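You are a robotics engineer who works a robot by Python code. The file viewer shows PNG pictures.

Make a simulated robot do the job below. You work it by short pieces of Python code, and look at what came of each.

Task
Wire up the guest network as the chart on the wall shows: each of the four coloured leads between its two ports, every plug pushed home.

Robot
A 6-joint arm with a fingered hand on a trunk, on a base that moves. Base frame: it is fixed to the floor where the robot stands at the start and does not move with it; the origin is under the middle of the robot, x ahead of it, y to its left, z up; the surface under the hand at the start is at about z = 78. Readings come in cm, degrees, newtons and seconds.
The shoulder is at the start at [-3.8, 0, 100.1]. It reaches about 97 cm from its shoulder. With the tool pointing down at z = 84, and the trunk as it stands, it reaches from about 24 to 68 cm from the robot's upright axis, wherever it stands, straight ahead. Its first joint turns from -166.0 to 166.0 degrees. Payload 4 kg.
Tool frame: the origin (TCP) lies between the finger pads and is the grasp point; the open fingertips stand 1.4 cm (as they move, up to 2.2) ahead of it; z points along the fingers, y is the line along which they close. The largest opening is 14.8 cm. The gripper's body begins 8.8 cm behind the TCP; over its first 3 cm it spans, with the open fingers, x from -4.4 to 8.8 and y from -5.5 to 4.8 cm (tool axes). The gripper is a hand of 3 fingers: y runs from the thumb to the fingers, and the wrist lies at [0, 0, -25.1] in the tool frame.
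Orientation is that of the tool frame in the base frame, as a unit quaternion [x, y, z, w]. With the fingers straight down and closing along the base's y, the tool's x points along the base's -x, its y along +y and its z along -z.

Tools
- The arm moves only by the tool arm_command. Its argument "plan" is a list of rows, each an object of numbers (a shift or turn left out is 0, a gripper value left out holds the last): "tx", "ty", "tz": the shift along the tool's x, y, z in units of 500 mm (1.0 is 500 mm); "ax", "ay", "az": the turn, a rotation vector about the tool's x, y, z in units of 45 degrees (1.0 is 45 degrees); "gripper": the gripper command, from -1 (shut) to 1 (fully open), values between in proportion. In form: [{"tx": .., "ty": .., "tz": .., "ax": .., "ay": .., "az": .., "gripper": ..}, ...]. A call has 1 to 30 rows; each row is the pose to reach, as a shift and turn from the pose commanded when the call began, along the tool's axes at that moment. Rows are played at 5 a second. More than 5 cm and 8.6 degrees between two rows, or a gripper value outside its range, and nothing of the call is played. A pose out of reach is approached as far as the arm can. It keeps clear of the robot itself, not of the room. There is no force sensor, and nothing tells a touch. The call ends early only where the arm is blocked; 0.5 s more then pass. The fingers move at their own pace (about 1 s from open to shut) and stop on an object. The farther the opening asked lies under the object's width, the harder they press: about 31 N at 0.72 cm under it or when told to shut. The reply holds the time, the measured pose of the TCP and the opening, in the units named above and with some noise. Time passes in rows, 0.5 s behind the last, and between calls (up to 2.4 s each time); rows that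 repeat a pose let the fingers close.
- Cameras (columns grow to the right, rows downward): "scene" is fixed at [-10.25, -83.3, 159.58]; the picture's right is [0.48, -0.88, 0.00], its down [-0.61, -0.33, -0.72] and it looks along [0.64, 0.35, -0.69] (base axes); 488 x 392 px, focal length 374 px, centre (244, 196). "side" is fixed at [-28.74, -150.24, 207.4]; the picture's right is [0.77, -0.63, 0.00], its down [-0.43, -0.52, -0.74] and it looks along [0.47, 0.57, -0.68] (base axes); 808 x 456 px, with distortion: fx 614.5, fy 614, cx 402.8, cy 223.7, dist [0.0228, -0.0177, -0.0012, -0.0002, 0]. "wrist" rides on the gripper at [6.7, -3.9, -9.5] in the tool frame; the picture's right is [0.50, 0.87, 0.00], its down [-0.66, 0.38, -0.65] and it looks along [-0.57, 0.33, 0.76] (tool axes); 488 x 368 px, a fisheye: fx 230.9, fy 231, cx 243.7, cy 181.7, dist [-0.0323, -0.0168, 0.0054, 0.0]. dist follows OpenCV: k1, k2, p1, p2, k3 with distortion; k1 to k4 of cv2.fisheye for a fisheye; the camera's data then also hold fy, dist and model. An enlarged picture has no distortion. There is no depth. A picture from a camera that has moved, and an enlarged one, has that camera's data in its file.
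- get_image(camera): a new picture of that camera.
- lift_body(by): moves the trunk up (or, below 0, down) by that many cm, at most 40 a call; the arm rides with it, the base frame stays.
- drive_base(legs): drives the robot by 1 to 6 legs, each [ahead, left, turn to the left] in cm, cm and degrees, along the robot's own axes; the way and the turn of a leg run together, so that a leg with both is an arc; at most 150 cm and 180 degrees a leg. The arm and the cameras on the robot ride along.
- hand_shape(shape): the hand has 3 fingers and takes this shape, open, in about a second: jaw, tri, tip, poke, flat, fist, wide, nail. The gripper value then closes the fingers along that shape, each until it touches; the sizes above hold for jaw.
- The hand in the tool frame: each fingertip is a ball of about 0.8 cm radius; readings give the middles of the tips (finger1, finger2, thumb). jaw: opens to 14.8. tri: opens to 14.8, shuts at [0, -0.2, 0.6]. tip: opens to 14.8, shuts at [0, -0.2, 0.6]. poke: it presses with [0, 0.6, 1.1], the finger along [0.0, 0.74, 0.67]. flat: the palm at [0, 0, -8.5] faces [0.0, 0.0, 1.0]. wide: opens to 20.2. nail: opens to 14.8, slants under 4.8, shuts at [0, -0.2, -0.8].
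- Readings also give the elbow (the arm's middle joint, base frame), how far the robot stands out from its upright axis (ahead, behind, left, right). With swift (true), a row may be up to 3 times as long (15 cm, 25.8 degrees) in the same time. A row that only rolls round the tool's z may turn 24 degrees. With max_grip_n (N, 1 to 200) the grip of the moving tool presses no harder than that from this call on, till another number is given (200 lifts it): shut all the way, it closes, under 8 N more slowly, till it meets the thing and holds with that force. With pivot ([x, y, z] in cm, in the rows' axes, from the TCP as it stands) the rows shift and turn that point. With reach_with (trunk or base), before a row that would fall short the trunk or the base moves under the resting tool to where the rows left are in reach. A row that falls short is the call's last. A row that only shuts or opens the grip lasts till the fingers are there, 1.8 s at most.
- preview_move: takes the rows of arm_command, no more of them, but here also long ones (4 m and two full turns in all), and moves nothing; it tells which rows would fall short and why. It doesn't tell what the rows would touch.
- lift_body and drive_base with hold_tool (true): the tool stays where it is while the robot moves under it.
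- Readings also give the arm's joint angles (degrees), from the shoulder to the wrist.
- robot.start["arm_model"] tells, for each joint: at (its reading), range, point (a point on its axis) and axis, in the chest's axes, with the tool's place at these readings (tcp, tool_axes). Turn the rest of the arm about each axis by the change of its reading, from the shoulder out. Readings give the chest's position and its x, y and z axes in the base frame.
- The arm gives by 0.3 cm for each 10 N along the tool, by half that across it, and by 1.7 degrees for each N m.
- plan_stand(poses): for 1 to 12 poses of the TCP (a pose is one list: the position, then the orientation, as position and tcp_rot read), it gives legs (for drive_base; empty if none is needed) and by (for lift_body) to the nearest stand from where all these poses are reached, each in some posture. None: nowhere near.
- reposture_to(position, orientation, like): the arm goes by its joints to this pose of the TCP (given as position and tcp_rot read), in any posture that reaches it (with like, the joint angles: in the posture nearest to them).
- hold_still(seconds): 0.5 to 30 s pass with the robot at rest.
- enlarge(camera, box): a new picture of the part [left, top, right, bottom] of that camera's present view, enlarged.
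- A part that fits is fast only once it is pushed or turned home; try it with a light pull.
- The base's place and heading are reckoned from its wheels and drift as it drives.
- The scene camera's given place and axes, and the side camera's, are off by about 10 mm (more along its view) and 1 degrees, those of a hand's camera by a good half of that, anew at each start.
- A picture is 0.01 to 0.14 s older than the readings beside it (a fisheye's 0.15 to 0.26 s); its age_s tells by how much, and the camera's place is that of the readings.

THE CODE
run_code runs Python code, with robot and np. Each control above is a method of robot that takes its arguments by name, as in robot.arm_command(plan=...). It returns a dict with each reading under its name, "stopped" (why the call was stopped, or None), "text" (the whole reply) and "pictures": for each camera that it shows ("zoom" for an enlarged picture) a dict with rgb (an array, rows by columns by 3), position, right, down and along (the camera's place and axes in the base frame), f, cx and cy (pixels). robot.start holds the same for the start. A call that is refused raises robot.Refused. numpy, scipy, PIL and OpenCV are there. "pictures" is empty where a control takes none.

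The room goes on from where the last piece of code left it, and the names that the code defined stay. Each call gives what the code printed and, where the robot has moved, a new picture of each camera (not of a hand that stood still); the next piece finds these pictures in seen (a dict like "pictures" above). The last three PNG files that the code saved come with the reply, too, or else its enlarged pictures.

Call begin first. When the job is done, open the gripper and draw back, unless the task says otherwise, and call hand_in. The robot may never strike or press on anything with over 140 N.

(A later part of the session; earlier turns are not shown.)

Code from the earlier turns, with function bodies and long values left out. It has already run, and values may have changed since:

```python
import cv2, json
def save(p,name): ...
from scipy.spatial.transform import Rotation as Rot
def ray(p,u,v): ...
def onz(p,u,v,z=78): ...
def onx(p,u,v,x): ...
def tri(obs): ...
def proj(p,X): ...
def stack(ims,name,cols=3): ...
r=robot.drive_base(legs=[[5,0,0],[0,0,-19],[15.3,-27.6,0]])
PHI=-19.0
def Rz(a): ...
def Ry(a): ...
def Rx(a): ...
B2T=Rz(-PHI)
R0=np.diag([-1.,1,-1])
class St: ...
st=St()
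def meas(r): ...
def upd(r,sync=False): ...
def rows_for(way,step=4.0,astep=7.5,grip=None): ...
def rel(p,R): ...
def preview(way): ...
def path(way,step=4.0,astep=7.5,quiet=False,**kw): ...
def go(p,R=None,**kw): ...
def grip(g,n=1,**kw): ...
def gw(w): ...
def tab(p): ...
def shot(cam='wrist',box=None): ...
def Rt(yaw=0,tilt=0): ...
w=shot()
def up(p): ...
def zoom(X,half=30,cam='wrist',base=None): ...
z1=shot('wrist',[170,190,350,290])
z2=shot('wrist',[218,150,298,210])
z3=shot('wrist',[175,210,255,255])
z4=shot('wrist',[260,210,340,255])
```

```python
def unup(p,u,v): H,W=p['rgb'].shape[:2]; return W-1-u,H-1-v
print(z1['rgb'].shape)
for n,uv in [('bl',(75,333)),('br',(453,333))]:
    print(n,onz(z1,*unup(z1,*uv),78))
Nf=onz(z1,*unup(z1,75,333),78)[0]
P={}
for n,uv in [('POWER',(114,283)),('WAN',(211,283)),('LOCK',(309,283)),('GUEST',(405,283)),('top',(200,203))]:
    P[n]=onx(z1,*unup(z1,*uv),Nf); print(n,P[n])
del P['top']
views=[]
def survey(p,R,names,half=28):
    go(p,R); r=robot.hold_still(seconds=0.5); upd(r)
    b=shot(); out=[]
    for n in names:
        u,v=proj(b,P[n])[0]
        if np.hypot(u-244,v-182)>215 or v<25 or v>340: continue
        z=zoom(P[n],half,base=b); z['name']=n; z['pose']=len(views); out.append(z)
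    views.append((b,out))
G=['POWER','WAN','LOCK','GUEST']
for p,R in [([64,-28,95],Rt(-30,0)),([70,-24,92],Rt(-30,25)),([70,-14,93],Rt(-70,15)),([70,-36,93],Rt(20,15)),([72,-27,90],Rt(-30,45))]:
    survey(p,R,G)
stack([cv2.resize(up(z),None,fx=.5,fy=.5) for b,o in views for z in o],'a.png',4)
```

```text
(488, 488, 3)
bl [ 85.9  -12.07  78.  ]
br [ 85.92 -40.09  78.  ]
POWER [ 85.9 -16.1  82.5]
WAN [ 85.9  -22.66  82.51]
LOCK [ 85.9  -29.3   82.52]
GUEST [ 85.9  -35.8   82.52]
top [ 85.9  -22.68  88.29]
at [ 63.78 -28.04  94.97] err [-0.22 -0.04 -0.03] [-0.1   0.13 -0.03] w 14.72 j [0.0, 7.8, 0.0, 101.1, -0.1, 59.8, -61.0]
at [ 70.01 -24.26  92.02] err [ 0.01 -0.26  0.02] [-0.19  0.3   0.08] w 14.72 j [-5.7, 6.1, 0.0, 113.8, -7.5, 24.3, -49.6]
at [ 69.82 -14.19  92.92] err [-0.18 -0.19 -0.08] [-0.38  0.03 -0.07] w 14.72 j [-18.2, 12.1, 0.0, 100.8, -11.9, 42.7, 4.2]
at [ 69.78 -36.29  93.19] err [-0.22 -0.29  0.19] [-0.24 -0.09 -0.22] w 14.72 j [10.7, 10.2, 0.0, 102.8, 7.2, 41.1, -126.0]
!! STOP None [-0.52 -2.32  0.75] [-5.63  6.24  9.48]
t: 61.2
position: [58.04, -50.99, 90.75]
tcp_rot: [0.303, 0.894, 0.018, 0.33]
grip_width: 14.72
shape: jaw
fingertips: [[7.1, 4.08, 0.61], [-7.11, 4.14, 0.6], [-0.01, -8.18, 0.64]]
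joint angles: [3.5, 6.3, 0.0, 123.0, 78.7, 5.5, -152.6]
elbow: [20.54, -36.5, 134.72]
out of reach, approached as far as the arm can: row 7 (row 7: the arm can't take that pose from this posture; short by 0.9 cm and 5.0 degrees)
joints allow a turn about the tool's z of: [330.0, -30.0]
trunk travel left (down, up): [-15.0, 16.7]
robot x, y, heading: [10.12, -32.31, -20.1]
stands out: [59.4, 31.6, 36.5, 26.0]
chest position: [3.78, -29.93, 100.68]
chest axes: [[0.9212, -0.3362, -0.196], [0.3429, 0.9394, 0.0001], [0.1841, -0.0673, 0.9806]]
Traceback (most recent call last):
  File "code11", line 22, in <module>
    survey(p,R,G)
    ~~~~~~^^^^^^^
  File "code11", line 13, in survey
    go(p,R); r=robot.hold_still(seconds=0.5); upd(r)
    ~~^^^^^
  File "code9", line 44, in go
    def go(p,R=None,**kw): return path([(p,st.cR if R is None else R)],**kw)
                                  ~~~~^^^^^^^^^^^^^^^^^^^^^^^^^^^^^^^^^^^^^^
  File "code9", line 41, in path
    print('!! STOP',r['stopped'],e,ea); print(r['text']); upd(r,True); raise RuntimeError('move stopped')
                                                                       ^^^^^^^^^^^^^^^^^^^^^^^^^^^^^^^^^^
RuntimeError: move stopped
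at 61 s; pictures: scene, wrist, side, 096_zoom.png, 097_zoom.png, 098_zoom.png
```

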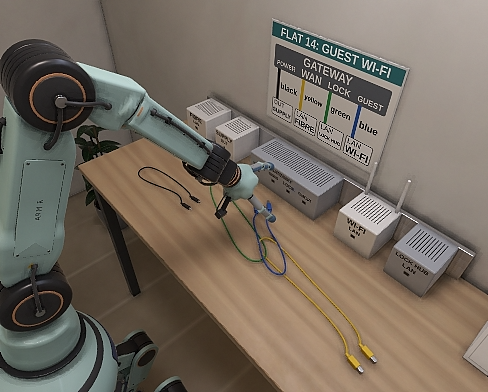

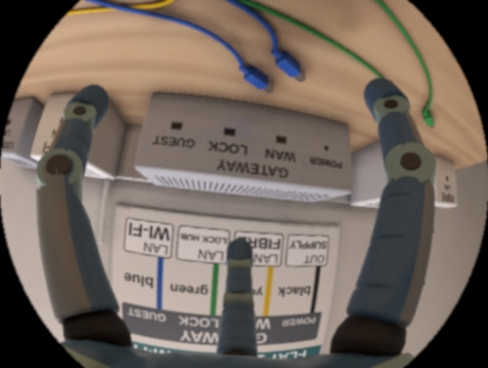

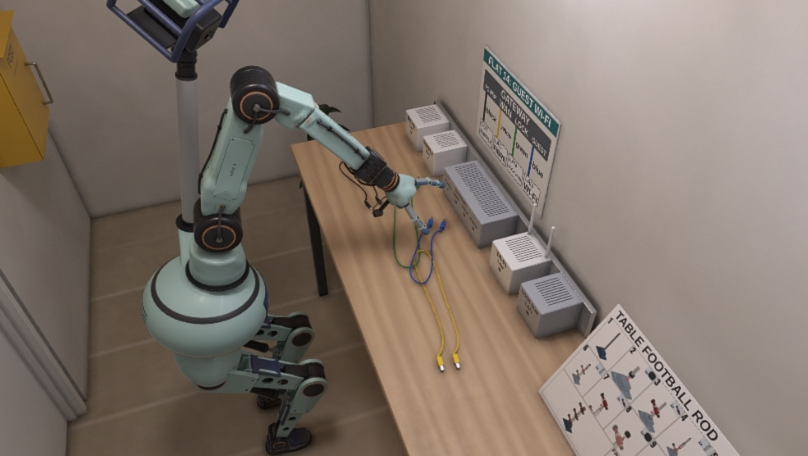

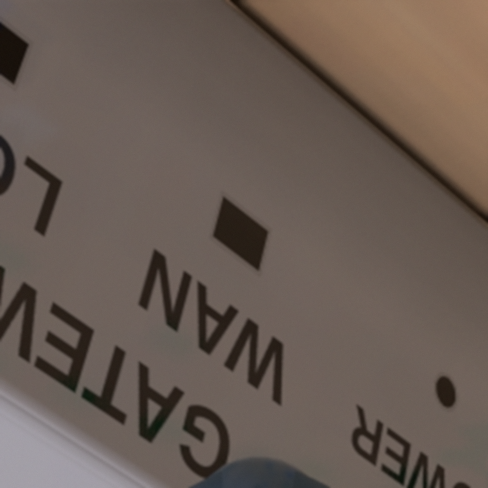

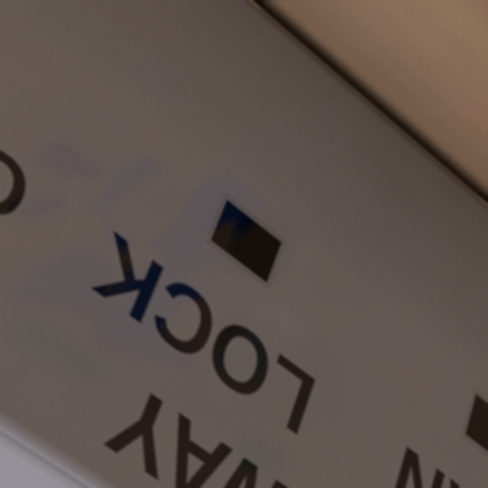

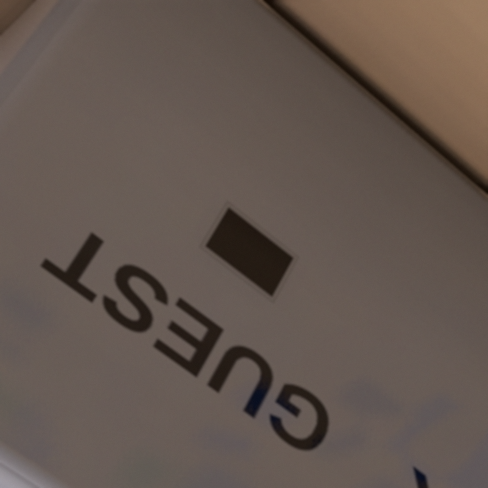

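```python
print(preview([([69,-29,94],Rt(-20,25))]))
path([([70,-29.3,93],Rt(-20,30)),([69,-29,94],Rt(-20,20))],step=2,astep=3)
for p,R in [([72,-22,91],Rt(-30,20)),([66,-30,98],Rt(-110,10)),([72,-31,92],Rt(0,22))]:
    survey(p,R,G)
stack([cv2.resize(up(z),None,fx=.5,fy=.5) for b,o in views for z in o],'a.png',4)
```

```text
would fall short: row 1 (row 1: the arm can't take that pose from this posture; short by 3.9 cm and 13.0 degrees; another posture of the arm reaches the last pose; with reach_with the robot looks for a place from which the rows are in reach)
fingertips at the last pose, as now bent (base frame): [[53.7, -42.3, 91.1], [63.5, -50.8, 96.8], [51.2, -56.2, 92.2]]
!! STOP None [ 2.56 -0.16 -3.07] [  1.29 -17.94   1.43]
t: 62.0
position: [58.17, -50.87, 90.93]
tcp_rot: [0.306, 0.895, 0.016, 0.325]
grip_width: 14.72
shape: jaw
fingertips: [[7.1, 4.08, 0.61], [-7.11, 4.14, 0.6], [-0.01, -8.18, 0.64]]
joint angles: [3.2, 6.0, 0.0, 122.7, 66.5, 5.4, -139.9]
elbow: [20.27, -36.45, 134.55]
out of reach, approached as far as the arm can: row 1 (row 1: the arm can't take that pose from this posture; short by 0.6 cm and 2.0 degrees)
joints allow a turn about the tool's z of: [320.0, -40.0]
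trunk travel left (down, up): [-15.0, 16.7]
robot x, y, heading: [10.12, -32.31, -20.0]
stands out: [59.4, 31.6, 36.5, 26.0]
chest position: [3.78, -29.93, 100.68]
chest axes: [[0.9212, -0.3362, -0.196], [0.3428, 0.9394, 0.0], [0.1841, -0.0672, 0.9806]]
Traceback (most recent call last):
  File "code12", line 3, in <module>
    path([([70,-29.3,93],Rt(-20,30)),([69,-29,94],Rt(-20,20))],step=2,astep=3)
    ~~~~^^^^^^^^^^^^^^^^^^^^^^^^^^^^^^^^^^^^^^^^^^^^^^^^^^^^^^^^^^^^^^^^^^^^^^
  File "code9", line 41, in path
    print('!! STOP',r['stopped'],e,ea); print(r['text']); upd(r,True); raise RuntimeError('move stopped')
                                                                       ^^^^^^^^^^^^^^^^^^^^^^^^^^^^^^^^^^
RuntimeError: move stopped
at 62 s; pictures: scene, wrist, side
```

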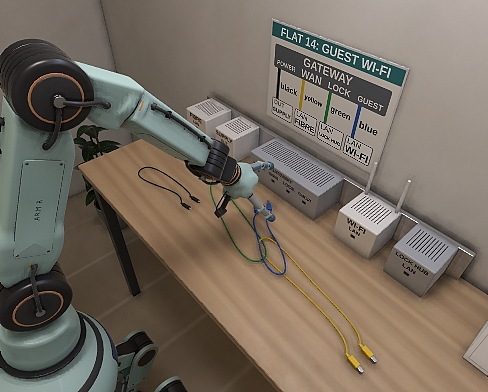

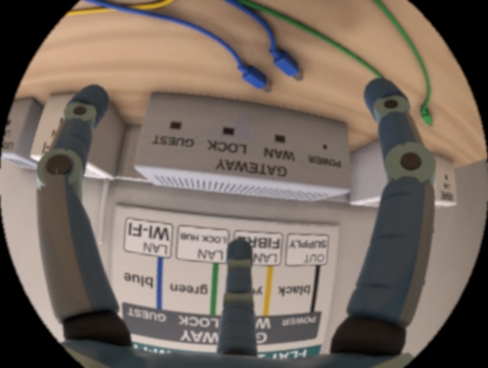

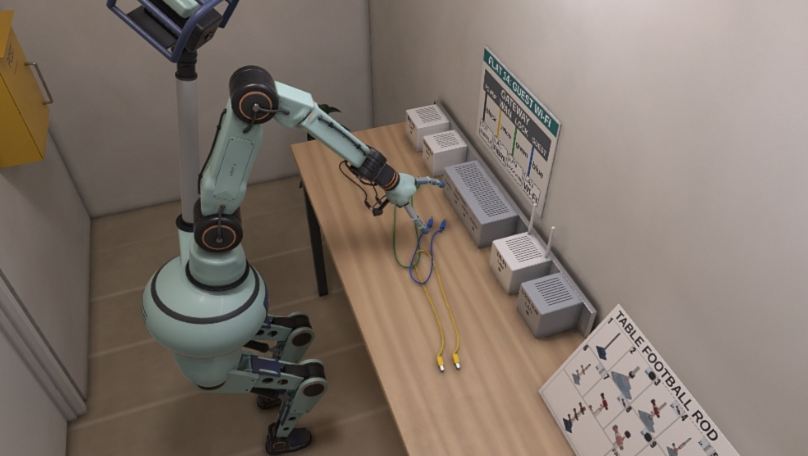

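```python
from scipy.optimize import least_squares
AM=robot.start['arm_model']
def fk(q,r=None):
    r=r or st.r
    p=np.array(AM['tcp'],float); R=np.array(AM['tool_axes'],float).T
    for i in reversed(range(7)):
        a=np.array(AM['axis'][i],float)
        if not a.any(): continue
        M=Rot.from_rotvec(a/np.linalg.norm(a)*np.radians(q[i]-AM['at'][i])).as_matrix(); c=np.array(AM['point'][i])
        p=M@(p-c)+c; R=M@R
    C=np.array(r['chest axes'],float).T
    R=B2T@C@R
    return B2T@(C@p+np.array(r['chest position'])), Rot.from_matrix(R).as_matrix()
q=st.r['joint angles']; p,R=fk(q); print(p,st.p,np.degrees(Rot.from_matrix(R@st.R.T).as_rotvec()))
IDX=[0,1,3,4,5,6]
def ik(p,R,q0=None):
    q0=np.array(st.r['joint angles'] if q0 is None else q0,float)
    def f(x):
        q=np.zeros(7);q[IDX]=x; a,B=fk(q)
        return np.r_[a-p,30*Rot.from_matrix(B@R.T).as_rotvec(),1e-4*(x-q0[IDX])]
    s=least_squares(f,q0[IDX]); q=np.zeros(7); q[IDX]=s.x
    return q,np.linalg.norm(s.fun[:6])
LIM=np.array(AM['range'])
def check(way,show=False):
    q=np.array(st.r['joint angles'],float); m5=999; ok=True
    for p,R in rows_for(way,4,7.5):
        q2,e=ik(p,R,q); jump=np.abs(q2-q).max(); q=q2; m5=min(m5,abs(q[5]))
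        bad=e>0.1 or jump>22 or np.any(q[IDX]<LIM[IDX,0]+2) or np.any(q[IDX]>LIM[IDX,1]-2)
        if bad or show: print('BAD' if bad else '',p,q,round(e,2),round(jump))
        ok&=not bad
    return ok,q,m5
qg,e=ik(np.array([69,-29,95.]),Rt(-20,20),[0,8,0,105,0,35,-70]); print(qg,e)
q0=np.array(q,float); qm=q0.copy(); qm[5]=20; qm[1]-=5; qm[3]-=3
way=[fk(q0+(qm-q0)*s) for s in np.linspace(0,1,8)[1:]]+[fk(qm+(qg-qm)*s) for s in np.linspace(0,1,14)[1:]]
for p,R in way: print(p)
```

```text
[ 71.47 -29.1   90.93] [ 71.56 -29.16  90.93] [ 0.1  -0.07 -0.01]
[  1.53   4.18   0.   109.32   2.01  35.23 -73.94] 3.724856174480796e-07
[ 71.62 -28.27  91.76]
[ 71.74 -27.44  92.61]
[ 71.83 -26.61  93.48]
[ 71.88 -25.78  94.38]
[ 71.89 -24.96  95.29]
[ 71.87 -24.15  96.23]
[ 71.81 -23.34  97.18]
[ 71.61 -23.11  97.  ]
[ 71.37 -22.98  96.79]
[ 71.1  -22.96  96.55]
[ 70.82 -23.05  96.3 ]
[ 70.54 -23.25  96.04]
[ 70.25 -23.58  95.78]
[ 69.98 -24.02  95.54]
[ 69.72 -24.58  95.32]
[ 69.49 -25.26  95.14]
[ 69.3  -26.04  95.01]
[ 69.15 -26.93  94.93]
[ 69.05 -27.92  94.93]
[ 69. -29.  95.]
at 62 s; pictures: none, as the robot has not moved
```

```python
path(way)
_path=path
def path(way,**kw):
    ok,q,m5=check(way)
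    if not ok: raise RuntimeError('check failed')
    return _path(way,**kw)
for p,R in [([72,-22,91],Rt(-30,20)),([66,-30,98],Rt(-110,10)),([72,-31,92],Rt(0,22))]:
    survey(p,R,G)
stack([cv2.resize(up(z),None,fx=.5,fy=.5) for b,o in views for z in o],'a.png',6)
```

```text
at [ 68.63 -29.09  94.8 ] err [-0.37 -0.09 -0.2 ] [0.13 0.07 0.24] w 14.72 j [1.7, 3.9, 0.0, 109.9, 2.5, 34.9, -74.7]
at [ 71.48 -22.05  91.11] err [-0.52 -0.05  0.11] [-0.15  0.23 -0.1 ] w 14.72 j [-8.0, 11.1, 0.0, 106.2, -7.4, 32.1, -47.9]
at [ 65.68 -30.16  97.93] err [-0.32 -0.16 -0.07] [ 0.   -0.14 -0.13] w 14.72 j [2.9, 3.0, 0.0, 103.8, 1.6, 51.8, 15.4]
at [ 71.72 -30.88  91.83] err [-0.28  0.12 -0.17] [-0.04 -0.22  0.11] w 14.72 j [3.8, 9.5, 0.0, 107.9, 5.3, 29.3, -99.0]
at 75 s; pictures: scene, wrist, side, a.png
```

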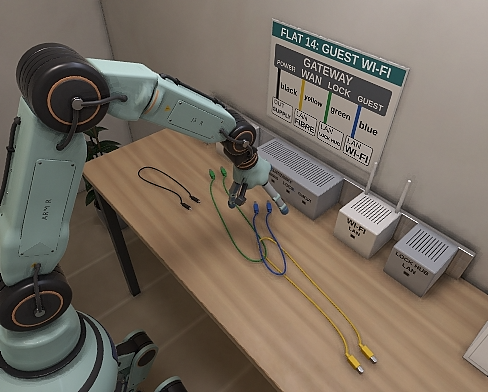

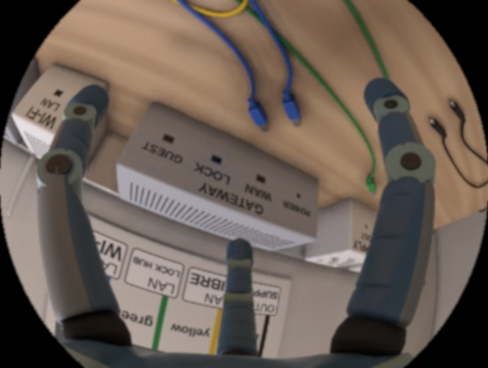

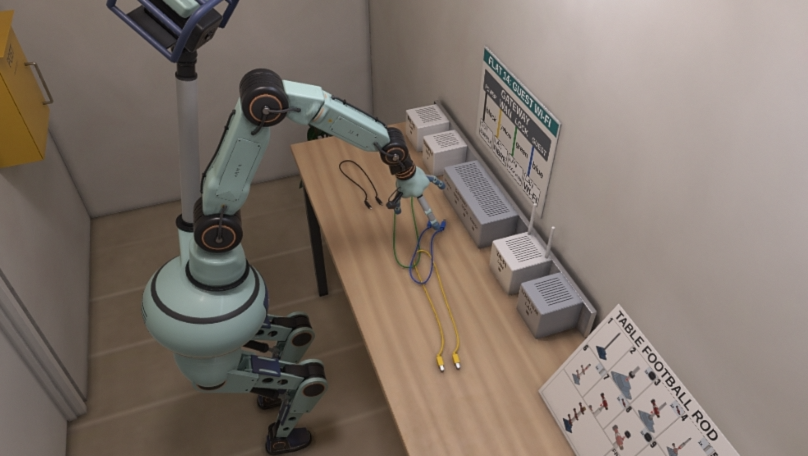

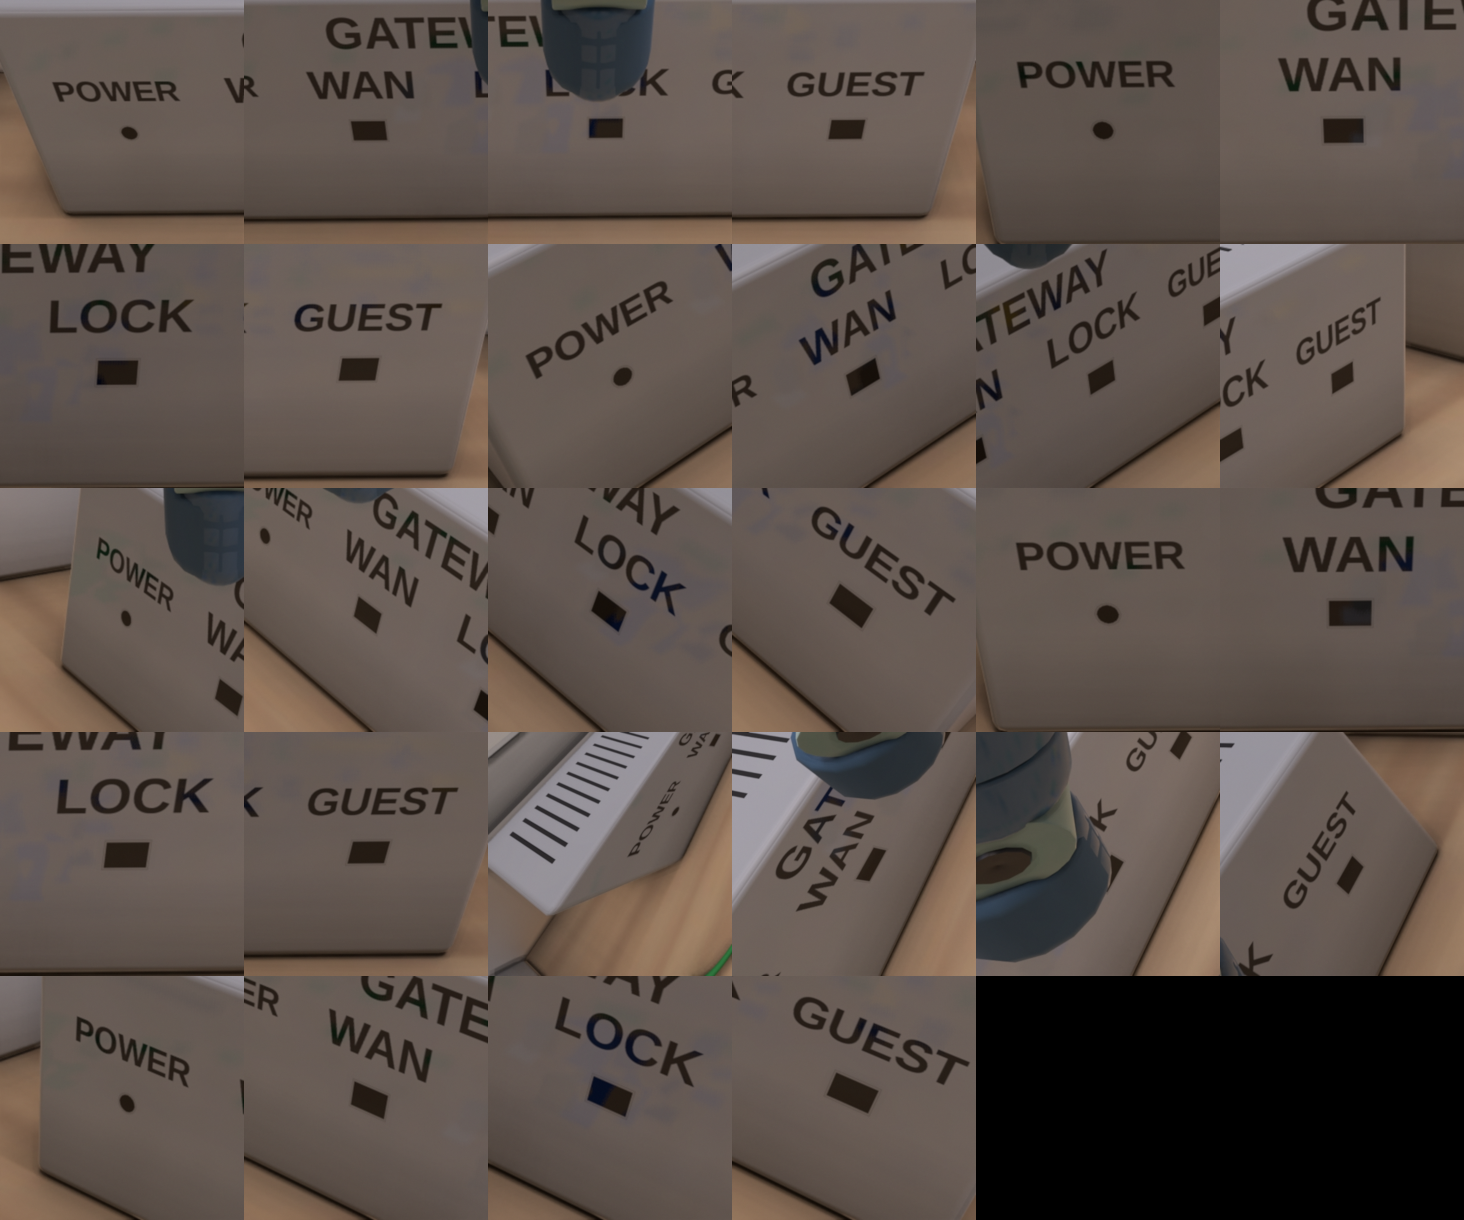

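```python
from scipy import ndimage as ndi
def blob(z,uv,maxd=45):
    g=z['rgb'].astype(float)[...,:2].mean(2); g=ndi.gaussian_filter(g,1)
    u,v=int(uv[0]),int(uv[1]); win=g[max(0,v-60):v+60,max(0,u-60):u+60]
    hi=np.median(win); lo=np.percentile(win,0.5); m=g<(hi+lo)/2+0.08*(hi-lo)
    L,n=ndi.label(m); best=None
    for i in range(1,n+1):
        ys,xs=np.nonzero(L==i)
        if len(xs)<40: continue
        c=np.array([xs.mean(),ys.mean()]); d=np.linalg.norm(c-uv)
        if d<maxd and (best is None or d<best[0]):
            hull=cv2.contourArea(cv2.convexHull(np.stack([xs,ys],1).astype(np.int32)))
            if len(xs)/max(hull,1)>0.92: best=(d,c,len(xs),np.stack([xs,ys],1))
    return best
obs=[]
for k,(b,o) in enumerate(views):
    for z in o:
        if k==5 and z['name']=='LOCK': continue
        bl=blob(z,proj(z,P[z['name']])[0])
        if bl is None: print('miss',k,z['name']); continue
        obs.append((z,z['name'],bl[1],bl[3]))
def corr(p,c=None):
    c=CAL if c is None else c
    Rc=np.stack([p['right'],p['down'],p['along']],1); q=dict(p)
    q['position']=p['position']+Rc@c[:3]; R=Rc@Rot.from_rotvec(np.radians(c[3:6])).as_matrix()
    q['right'],q['down'],q['along']=R.T
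    return q
def ba(obs,names,x0=None):
    def f(x):
        out=[]
        for z,n,uv,_ in obs:
            X=x[6+3*names.index(n):][:3]; q=corr(z,x[:6])
            out+=list((proj(q,X)[0]-uv)/q['f']*np.linalg.norm(X-q['position']))
        return np.r_[out,x[:3]*0.03/0.5,x[3:6]*0.03/0.6]
    s=least_squares(f,np.r_[np.zeros(6),np.concatenate([P[n] for n in names])])
    cov=np.linalg.inv(s.jac.T@s.jac)*np.mean(s.fun**2)
    return s,np.sqrt(np.diag(cov))
s,sd=ba(obs,G); print(s.x[:6],sd[:6]); print(s.x[6:].reshape(-1,3)); print(sd[6:].reshape(-1,3))
for (z,n,uv,_),e in zip(obs,s.fun[:-6].reshape(-1,2)): print(z['pose'],n,np.round(e*10,2))
```

```text
miss 5 WAN
miss 5 GUEST
[ 0.93 -0.11  0.71 -0.62 -0.86  0.37] [0.25 0.31 0.15 0.25 0.45 0.26]
[[ 85.73 -15.95  82.55]
 [ 85.75 -22.37  82.57]
 [ 85.71 -28.8   82.6 ]
 [ 85.65 -35.24  82.65]]
[[0.13 0.08 0.28]
 [0.12 0.06 0.28]
 [0.11 0.05 0.29]
 [0.11 0.07 0.29]]
0 POWER [ 0.81 -0.27]
0 WAN [ 0.35 -0.28]
0 LOCK [ 0.13 -0.56]
0 GUEST [-0.   -0.74]
1 POWER [-0.91  0.2 ]
1 WAN [-1.47  0.43]
1 LOCK [-1.79  0.54]
1 GUEST [-2.27  0.67]
2 POWER [0.23 0.05]
2 WAN [0.49 0.06]
2 LOCK [ 0.51 -0.09]
2 GUEST [ 0.48 -0.21]
3 POWER [0.51 1.06]
3 WAN [0.01 1.26]
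3 LOCK [-0.14  1.49]
3 GUEST [-0.33  1.67]
4 POWER [ 0.35 -1.38]
4 WAN [ 0.45 -1.19]
4 LOCK [ 0.79 -1.25]
4 GUEST [ 1.22 -1.44]
5 POWER [0.62 0.75]
6 POWER [ 0.1  -0.73]
6 WAN [-0.23 -0.42]
6 LOCK [-0.23 -0.2 ]
6 GUEST [-0.16  0.07]
at 75 s; pictures: none, as the robot has not moved
```

```python
for i in range(8):
    r=robot.hold_still(seconds=1.0); upd(r)
    z=shot('wrist',[188,138,244,180]); bl=blob(z,proj(z,P['LOCK'])[0])
    print(st.p-st.cp,np.degrees(Rot.from_matrix(st.R@st.cR.T).as_rotvec()),z['position'],np.round(z['along'],4).tolist(),bl[1],r['robot x, y, heading'],r['chest position'])
```

```text
[-0.28  0.09 -0.17] [ 0.09 -0.19  0.02] [ 61.96 -34.87  98.25] [0.8101, 0.3285, -0.4857] [255.71 254.35] [10.12, -32.31, -20.1] [3.79, -29.93, 100.68]
[-0.28  0.09 -0.17] [ 0.09 -0.19  0.02] [ 61.96 -34.87  98.25] [0.81, 0.3286, -0.4857] [255.56 254.38] [10.12, -32.31, -20.1] [3.79, -29.93, 100.68]
[-0.27  0.09 -0.17] [ 0.09 -0.19  0.02] [ 61.97 -34.87  98.25] [0.81, 0.3286, -0.4857] [255.53 254.35] [10.12, -32.31, -20.1] [3.79, -29.93, 100.68]
[-0.28  0.09 -0.17] [ 0.09 -0.19  0.02] [ 61.96 -34.87  98.25] [0.8101, 0.3285, -0.4857] [255.65 254.41] [10.12, -32.31, -20.1] [3.79, -29.93, 100.68]
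[-0.27  0.09 -0.17] [ 0.09 -0.19  0.02] [ 61.97 -34.87  98.25] [0.81, 0.3286, -0.4857] [255.47 254.36] [10.12, -32.31, -20.1] [3.79, -29.93, 100.68]
[-0.27  0.09 -0.17] [ 0.09 -0.19  0.02] [ 61.96 -34.87  98.25] [0.8101, 0.3285, -0.4857] [255.69 254.35] [10.12, -32.31, -20.1] [3.79, -29.93, 100.68]
[-0.27  0.09 -0.17] [ 0.09 -0.19  0.02] [ 61.97 -34.87  98.25] [0.81, 0.3286, -0.4857] [255.59 254.29] [10.12, -32.31, -20.1] [3.79, -29.93, 100.68]
[-0.27  0.09 -0.17] [ 0.09 -0.19  0.02] [ 61.97 -34.87  98.25] [0.81, 0.3286, -0.4857] [255.59 254.29] [10.12, -32.31, -20.1] [3.79, -29.93, 100.68]
at 83 s; pictures: scene, wrist, side, 138_zoom.png, 140_zoom.png, 142_zoom.png
```

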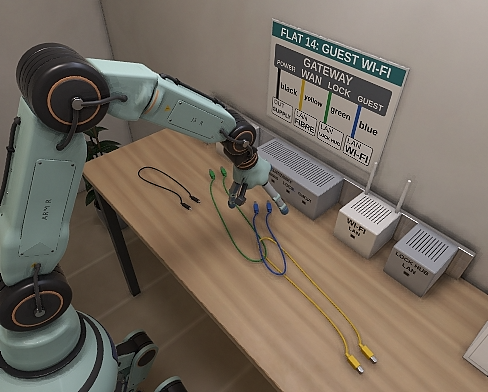

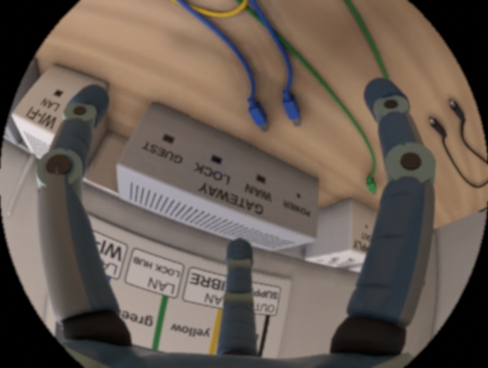

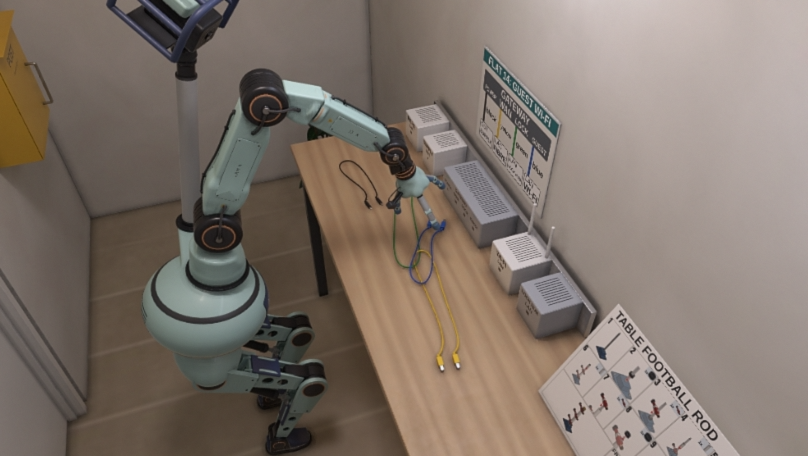

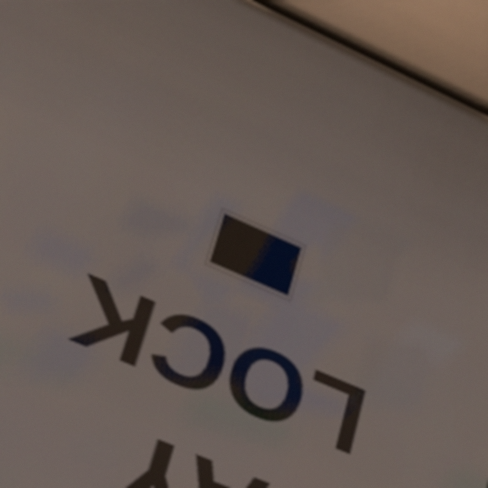

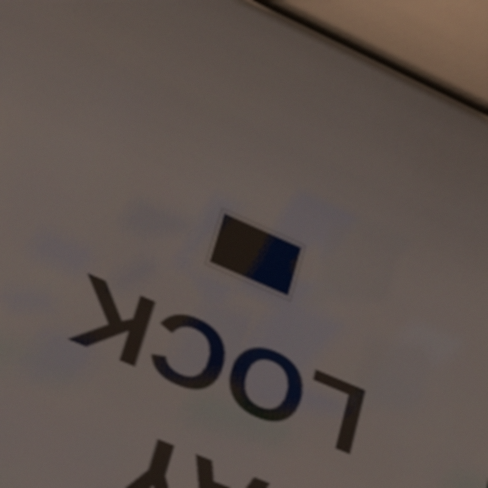

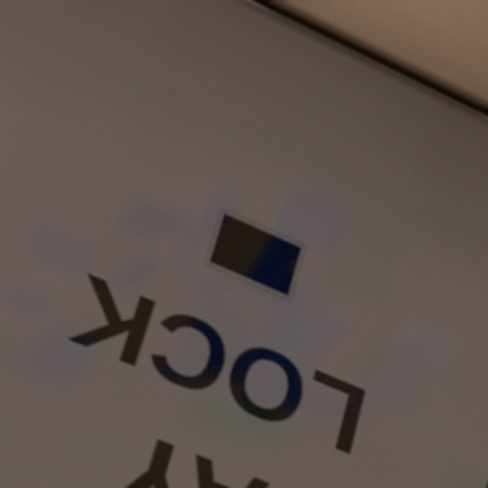

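```python
CAL=s.x[:6].copy()
for i,n in enumerate(G): P[n]=s.x[6+3*i:9+3*i].copy()
c=corr(z2)
for n,uv in [('A top fl',(741-488,181)),('A top fr',(772-488,154)),('A top rr',(849-488,198)),('A top rl',(823-488,226)),('B fl',(636-488,281)),('B fr',(668-488,253)),('B rr',(748-488,301)),('B rl',(721-488,333))]:
    print(n,onz(c,*unup(z2,*uv),79.3))
bc=np.array([77.5,-27,78.7])
pv=[]
for p,R in [([75,-28,87],Rt(-30,0)),([73,-29,87],Rt(30,0)),([72,-26,87],Rt(-90,0))]:
    go(p,R); upd(robot.hold_still(seconds=.5)); b=shot(); z=zoom(bc,48,base=corr(b)); pv.append((b,z))
stack([up(z) for b,z in pv]+[up(b) for b,z in pv],'a.png',3)
```

```text
A top fl [ 80.01 -25.89  79.3 ]
A top fr [ 80.93 -26.64  79.3 ]
A top rr [ 79.42 -28.53  79.3 ]
A top rl [ 78.51 -27.88  79.3 ]
B fl [ 76.85 -23.54  79.3 ]
B fr [ 77.69 -24.23  79.3 ]
B rr [ 76.23 -26.13  79.3 ]
B rl [ 75.33 -25.55  79.3 ]
at [ 74.83 -27.88  86.87] err [-0.17  0.12 -0.13] [-0.21  0.25  0.23] w 14.72 j [-0.4, 28.7, 0.0, 80.7, -0.3, 59.5, -60.6]
at [ 72.76 -28.99  86.82] err [-0.24  0.01 -0.18] [-0.01 -0.26  0.25] w 14.72 j [0.8, 25.5, 0.0, 86.6, 0.3, 56.4, -122.4]
at [ 71.82 -26.    86.9 ] err [-0.18 -0.   -0.1 ] [-0.04 -0.25  0.2 ] w 14.72 j [-2.5, 24.2, 0.0, 89.0, -0.7, 55.4, 1.8]
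at 91 s; pictures: scene, wrist, side, a.png
```

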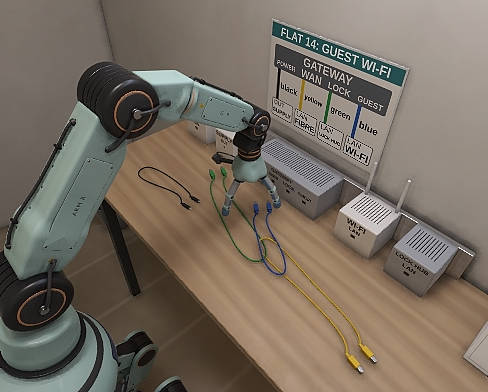

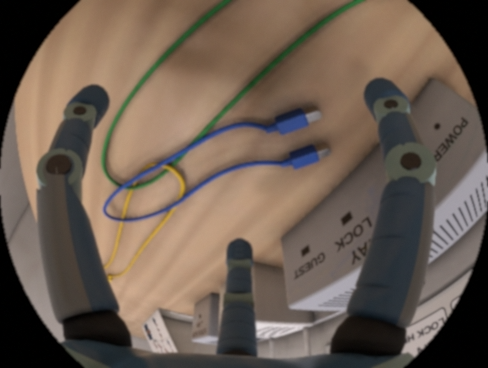

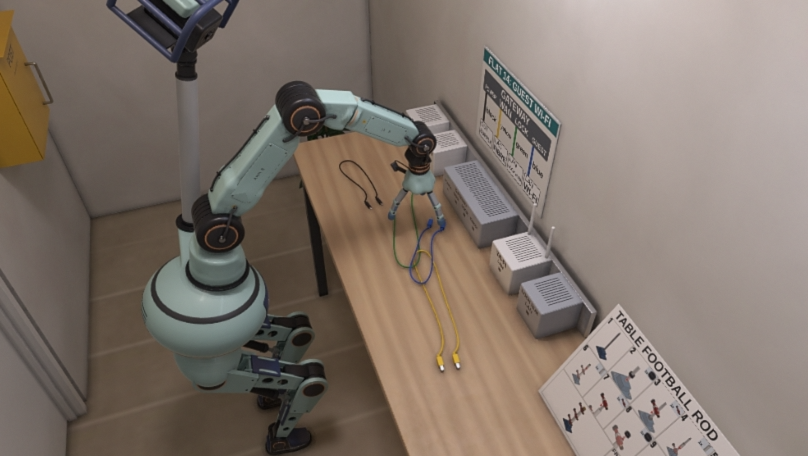

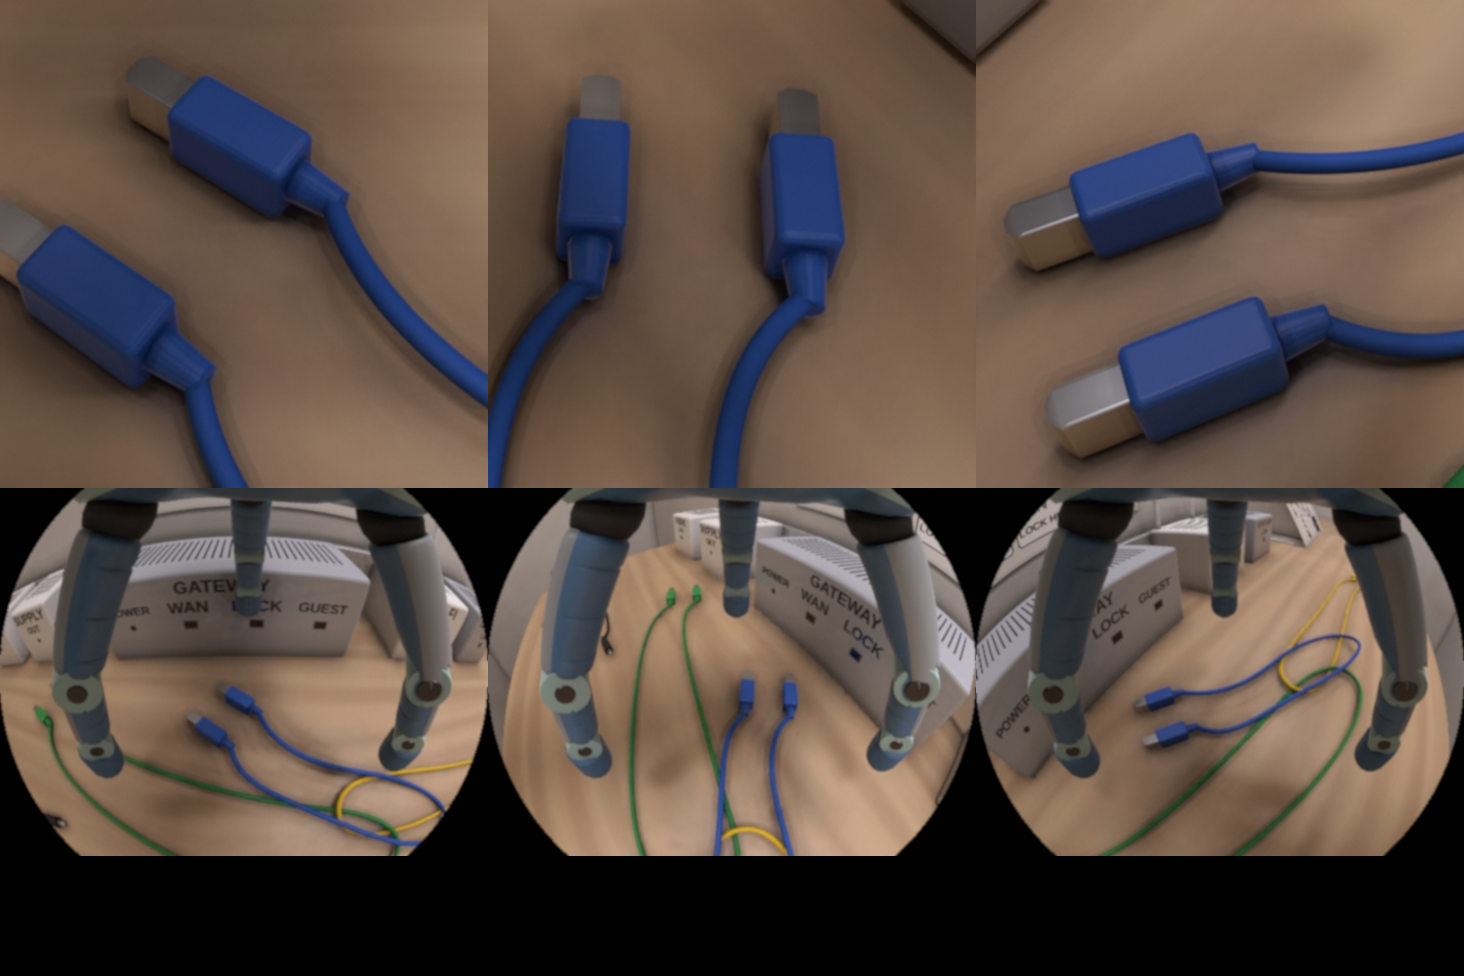

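```python
from scipy.spatial import ConvexHull
def boxpts(x0,x1,w,h,r=0.0):
    if r==0: return np.array([[x,y*w/2,z*h/2] for x in(x0,x1) for y in(-1,1) for z in(-1,1)])
    d=np.array([[a,b,c] for a in(0,.5,1) for b in(0,.5,1) for c in(0,.5,1) if a+b+c>0]); d=d/np.linalg.norm(d,axis=1)[:,None]
    out=[]
    for sx in(-1,1):
        for sy in(-1,1):
            for sz in(-1,1):
                sg=np.array([sx,sy,sz]); c=np.array([(x0+x1)/2,0,0])+sg*(np.array([(x1-x0)/2,w/2,h/2])-r)
                out.append(c+d*sg*r)
    return np.vstack(out)
def bluemask(z):
    a=z['rgb'].astype(float); return ndi.gaussian_filter((a[...,2]-a[...,0])/(a.sum(2)+20),0.8)>0.08
def sdist(poly,pts):
    H=ConvexHull(poly); return (pts@H.equations[:,:2].T+H.equations[:,2]).max(1)
data=[]
for b,z in pv:
    m=bluemask(z).astype(np.uint8); cs,_=cv2.findContours(m,cv2.RETR_EXTERNAL,cv2.CHAIN_APPROX_NONE)
    pts=np.vstack([c[:,0] for c in cs if len(c)>100]).astype(float); pts=pts[(pts.min(1)>2)&(pts.max(1)<485)]
    data.append((corr(z),pts))
def fitb(x0):
    x=np.array(x0,float)
    for thr in(25,15,8,4,3):
        def res(x,sel=None):
            out=[]
            for k,(c,pts) in enumerate(data):
                M=boxpts(-x[4]/2,x[4]/2,x[5],x[6],0.15)@Rz(x[3]).T+x[:3]
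                uv=proj(c,M)+x[7+2*k:9+2*k]
                d=sdist(uv,pts); out.append(d if sel is None else d[sel[k]])
            return out
        sel=[np.abs(d)<thr for d in res(x)]
        x=least_squares(lambda x:np.r_[np.concatenate(res(x,sel)),x[7:]*0.3],x,loss='soft_l1').x
    return x
for x0 in([79.7,-27.2,78.7,50,2.4,1.2,1.5],[76.5,-24.9,78.7,50,2.4,1.2,1.5]):
    x=fitb(x0+[0]*6); print(x)
for z,n,uv,px in obs:
    if z['pose'] in(1,4):
        c=corr(z); X=np.array([onx(c,*p,P[n][0]) for p in cv2.convexHull(px.astype(np.int32))[:,0].astype(float)])
        print(n,np.ptp(X[:,1]),np.ptp(X[:,2]))
```

```text
[ 79.3  -26.96  78.63  54.31   2.53   1.15   1.57   3.13   4.99 -14.66 -11.17  12.7    0.7 ]
[ 76.58 -24.69  77.78  53.61   2.65   1.29   1.52  14.97   1.46  11.89   6.98   2.26   6.94]
POWER 0.6653051650927111 0.6461226589655382
WAN 1.302352649896509 0.8977820017955906
LOCK 1.3116078713063324 0.8931883748218183
GUEST 1.3251091619409578 0.9096078082529715
POWER 0.6751162463410232 0.645286427142608
WAN 1.3091856072590353 0.9070481008733111
LOCK 1.3321481542514704 0.915065786644135
GUEST 1.3363588169186968 0.9140578696218284
at 91 s; pictures: none, as the robot has not moved
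```

```python
go([62,-28,97],Rt(-90,0))
ims=[]
for sh in ['flat','tri','wide']:
    r=robot.hand_shape(shape=sh); print(sh,r['grip_width'],r['fingertips'])
    for g in [0.5,-0.5,-0.78]:
        grip(g,4)
    upd(robot.hold_still(seconds=.5))
    ims+=[zoom(st.p+[0,0,5],45,'scene')['rgb'],zoom(st.p+[0,0,5],50,'side')['rgb'][:,160:648],shot()['rgb']]
stack(ims,'a.png')
r=robot.hand_shape(shape='jaw')
```

```text
at [ 61.42 -28.18  96.72] err [-0.58 -0.18 -0.28] [-0.13 -0.19  0.2 ] w 14.72 j [0.1, 3.1, 0.0, 104.8, -0.1, 60.6, -1.3]
flat 0.01 [[1.79, 1.58, 1.61], [-2.03, 1.07, 1.65], [-0.01, 2.8, -0.48]]
grip 14.23 [[1.33, 1.29, 1.5], [-1.63, 0.88, 1.52], [-0.04, 3.38, -1.1]] None
grip 14.23 [[1.33, 1.29, 1.5], [-1.63, 0.88, 1.52], [-0.04, 3.38, -1.1]] None
grip 14.23 [[1.33, 1.29, 1.5], [-1.63, 0.88, 1.52], [-0.04, 3.38, -1.1]] None
tri 14.79 [[6.94, 4.0, 0.75], [-6.87, 3.99, 0.72], [0.03, -7.66, 0.87]]
grip 10.76 [[5.5, 3.08, 0.64], [-5.52, 3.2, 0.62], [0.01, -6.25, 0.62]] None
grip 3.72 [[2.18, 1.3, 0.6], [-2.23, 1.3, 0.57], [0.0, -2.56, 0.6]] None
grip 1.65 [[1.41, 0.74, 0.53], [-1.3, 0.82, 0.55], [0.0, -1.64, 0.57]] None
wide 17.03 [[9.39, 5.41, -0.94], [-9.43, 5.54, -0.96], [0.05, -10.42, -0.79]]
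grip 15.17 [[7.32, 4.28, 0.41], [-7.32, 4.25, 0.48], [-0.04, -8.37, 0.47]] None
grip 4.84 [[2.83, 1.61, 0.54], [-2.92, 1.55, 0.67], [0.05, -3.27, 0.58]] None
grip 2.2 [[1.61, 0.94, 0.57], [-1.64, 0.87, 0.6], [0.0, -1.93, 0.61]] None
at 128 s; pictures: scene, wrist, side, a.png
```

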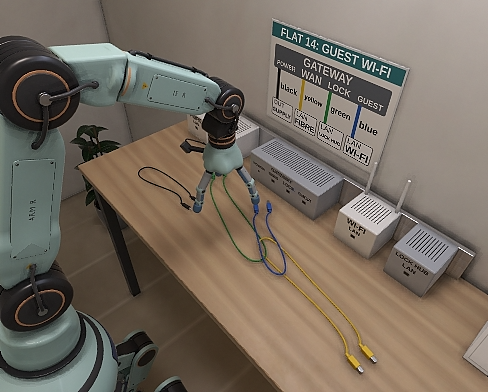

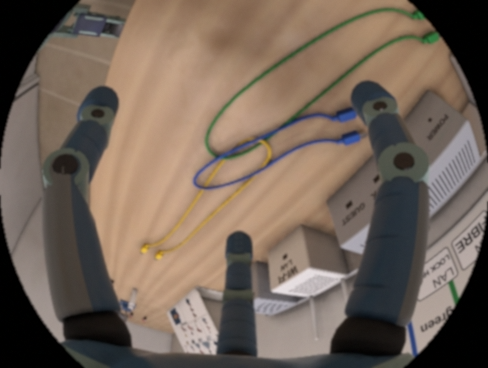

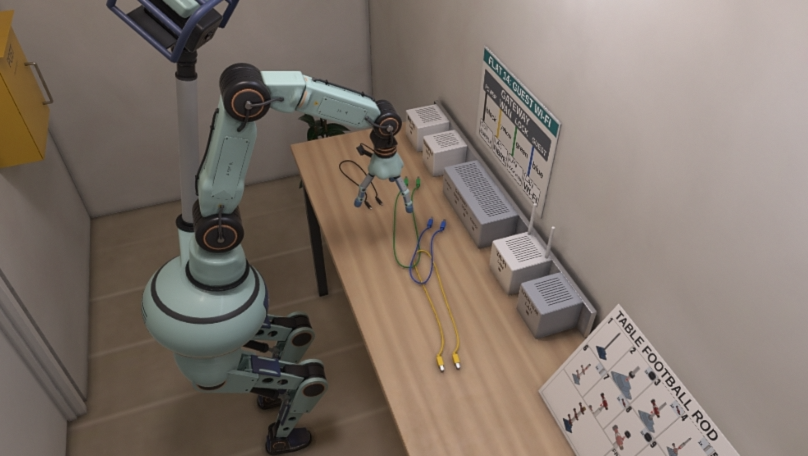

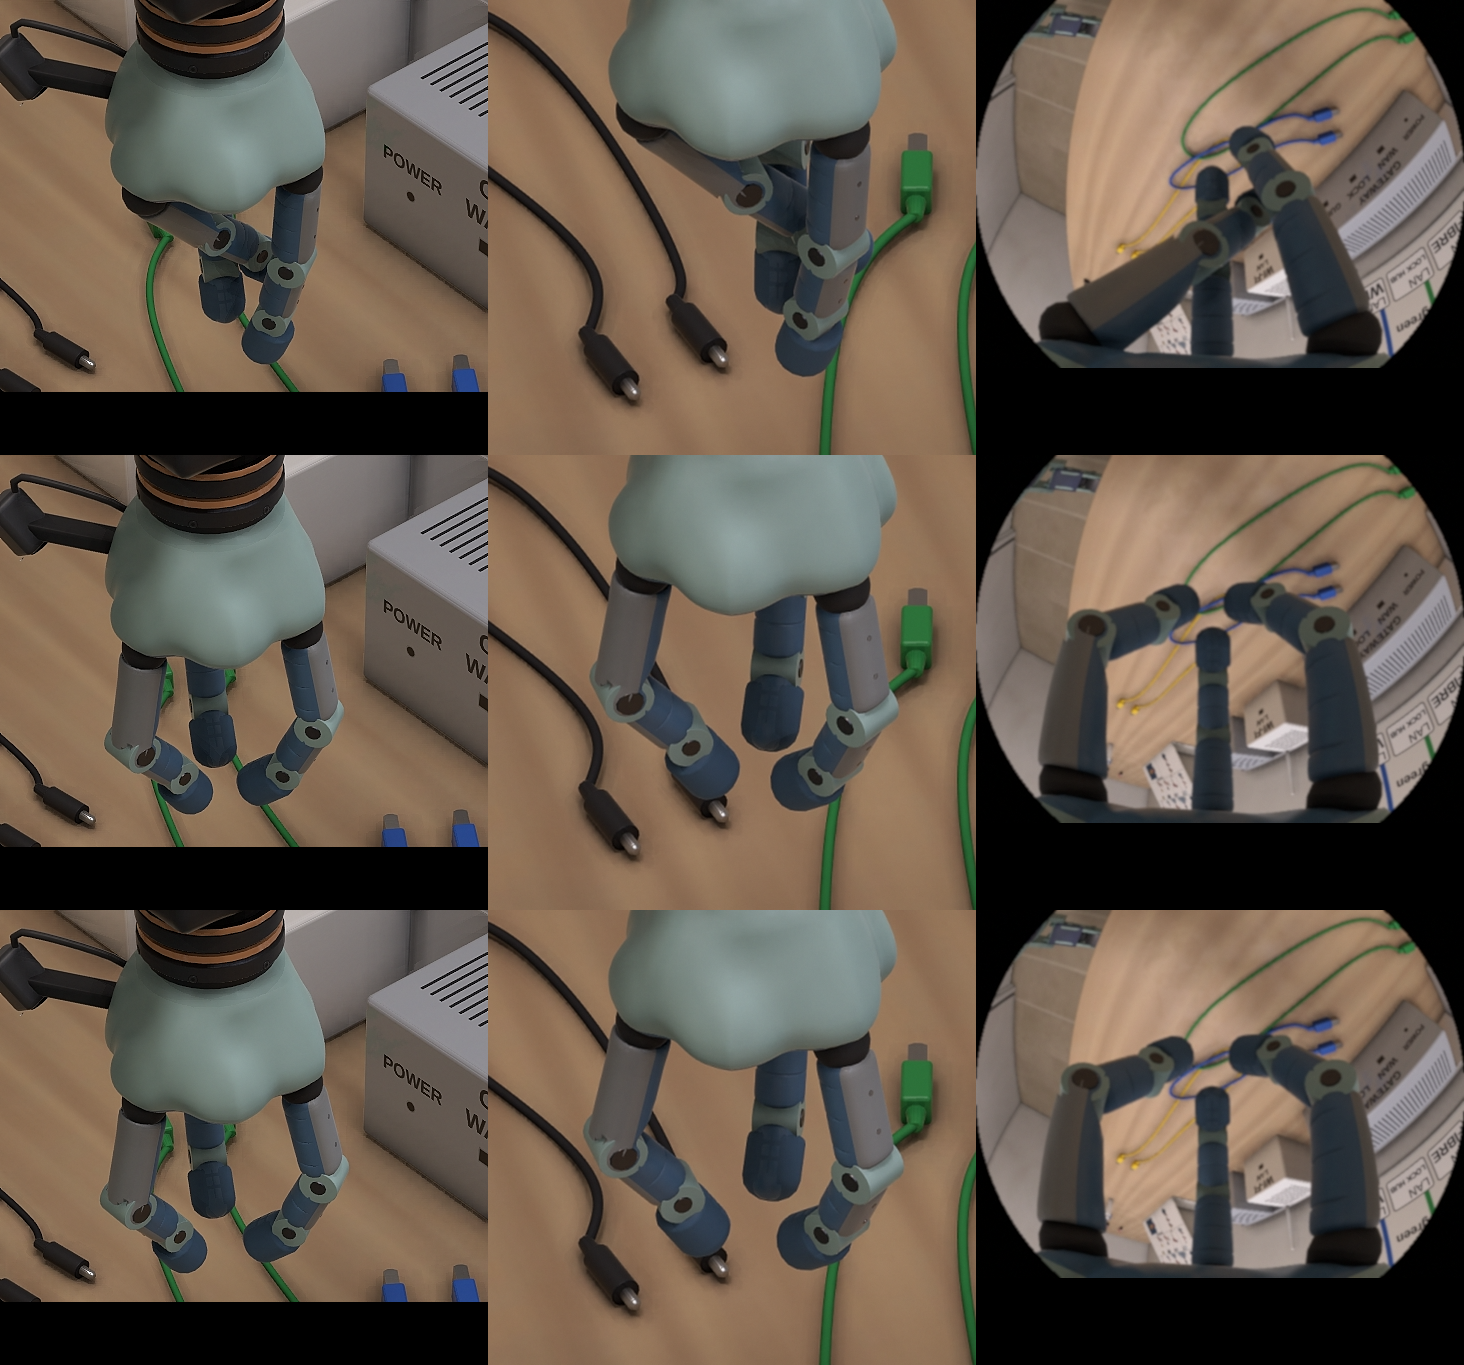

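```python
grip(1)
go([62,-37,88],Rt(-100,0)); upd(robot.hold_still(seconds=.5))
b=shot(); zc=zoom([66,-43,78.5],70,base=corr(b))
a=shot('scene',[240,225,300,275])
go([58,-66,88],Rt(-100,0)); upd(robot.hold_still(seconds=.5))
b=shot(); zy=zoom([62,-72,78.5],55,base=corr(b))
stack([up(zc),a['rgb'],up(zy),up(b)],'a.png',2)
```

```text
grip 14.68 [[7.1, 4.08, 0.57], [-7.13, 4.14, 0.56], [-0.06, -8.33, 0.59]] None
at [ 61.72 -36.79  87.82] err [-0.28  0.21 -0.18] [ 0.17 -0.15  0.18] w 14.65 j [11.8, 12.0, 0.0, 108.7, 3.4, 48.2, -5.2]
at [ 58.04 -65.88  88.06] err [0.04 0.12 0.06] [ 0.26 -0.22  0.34] w 14.65 j [44.2, 28.3, 0.0, 84.6, 9.5, 59.3, -40.0]
at 132 s; pictures: scene, wrist, side, a.png
```

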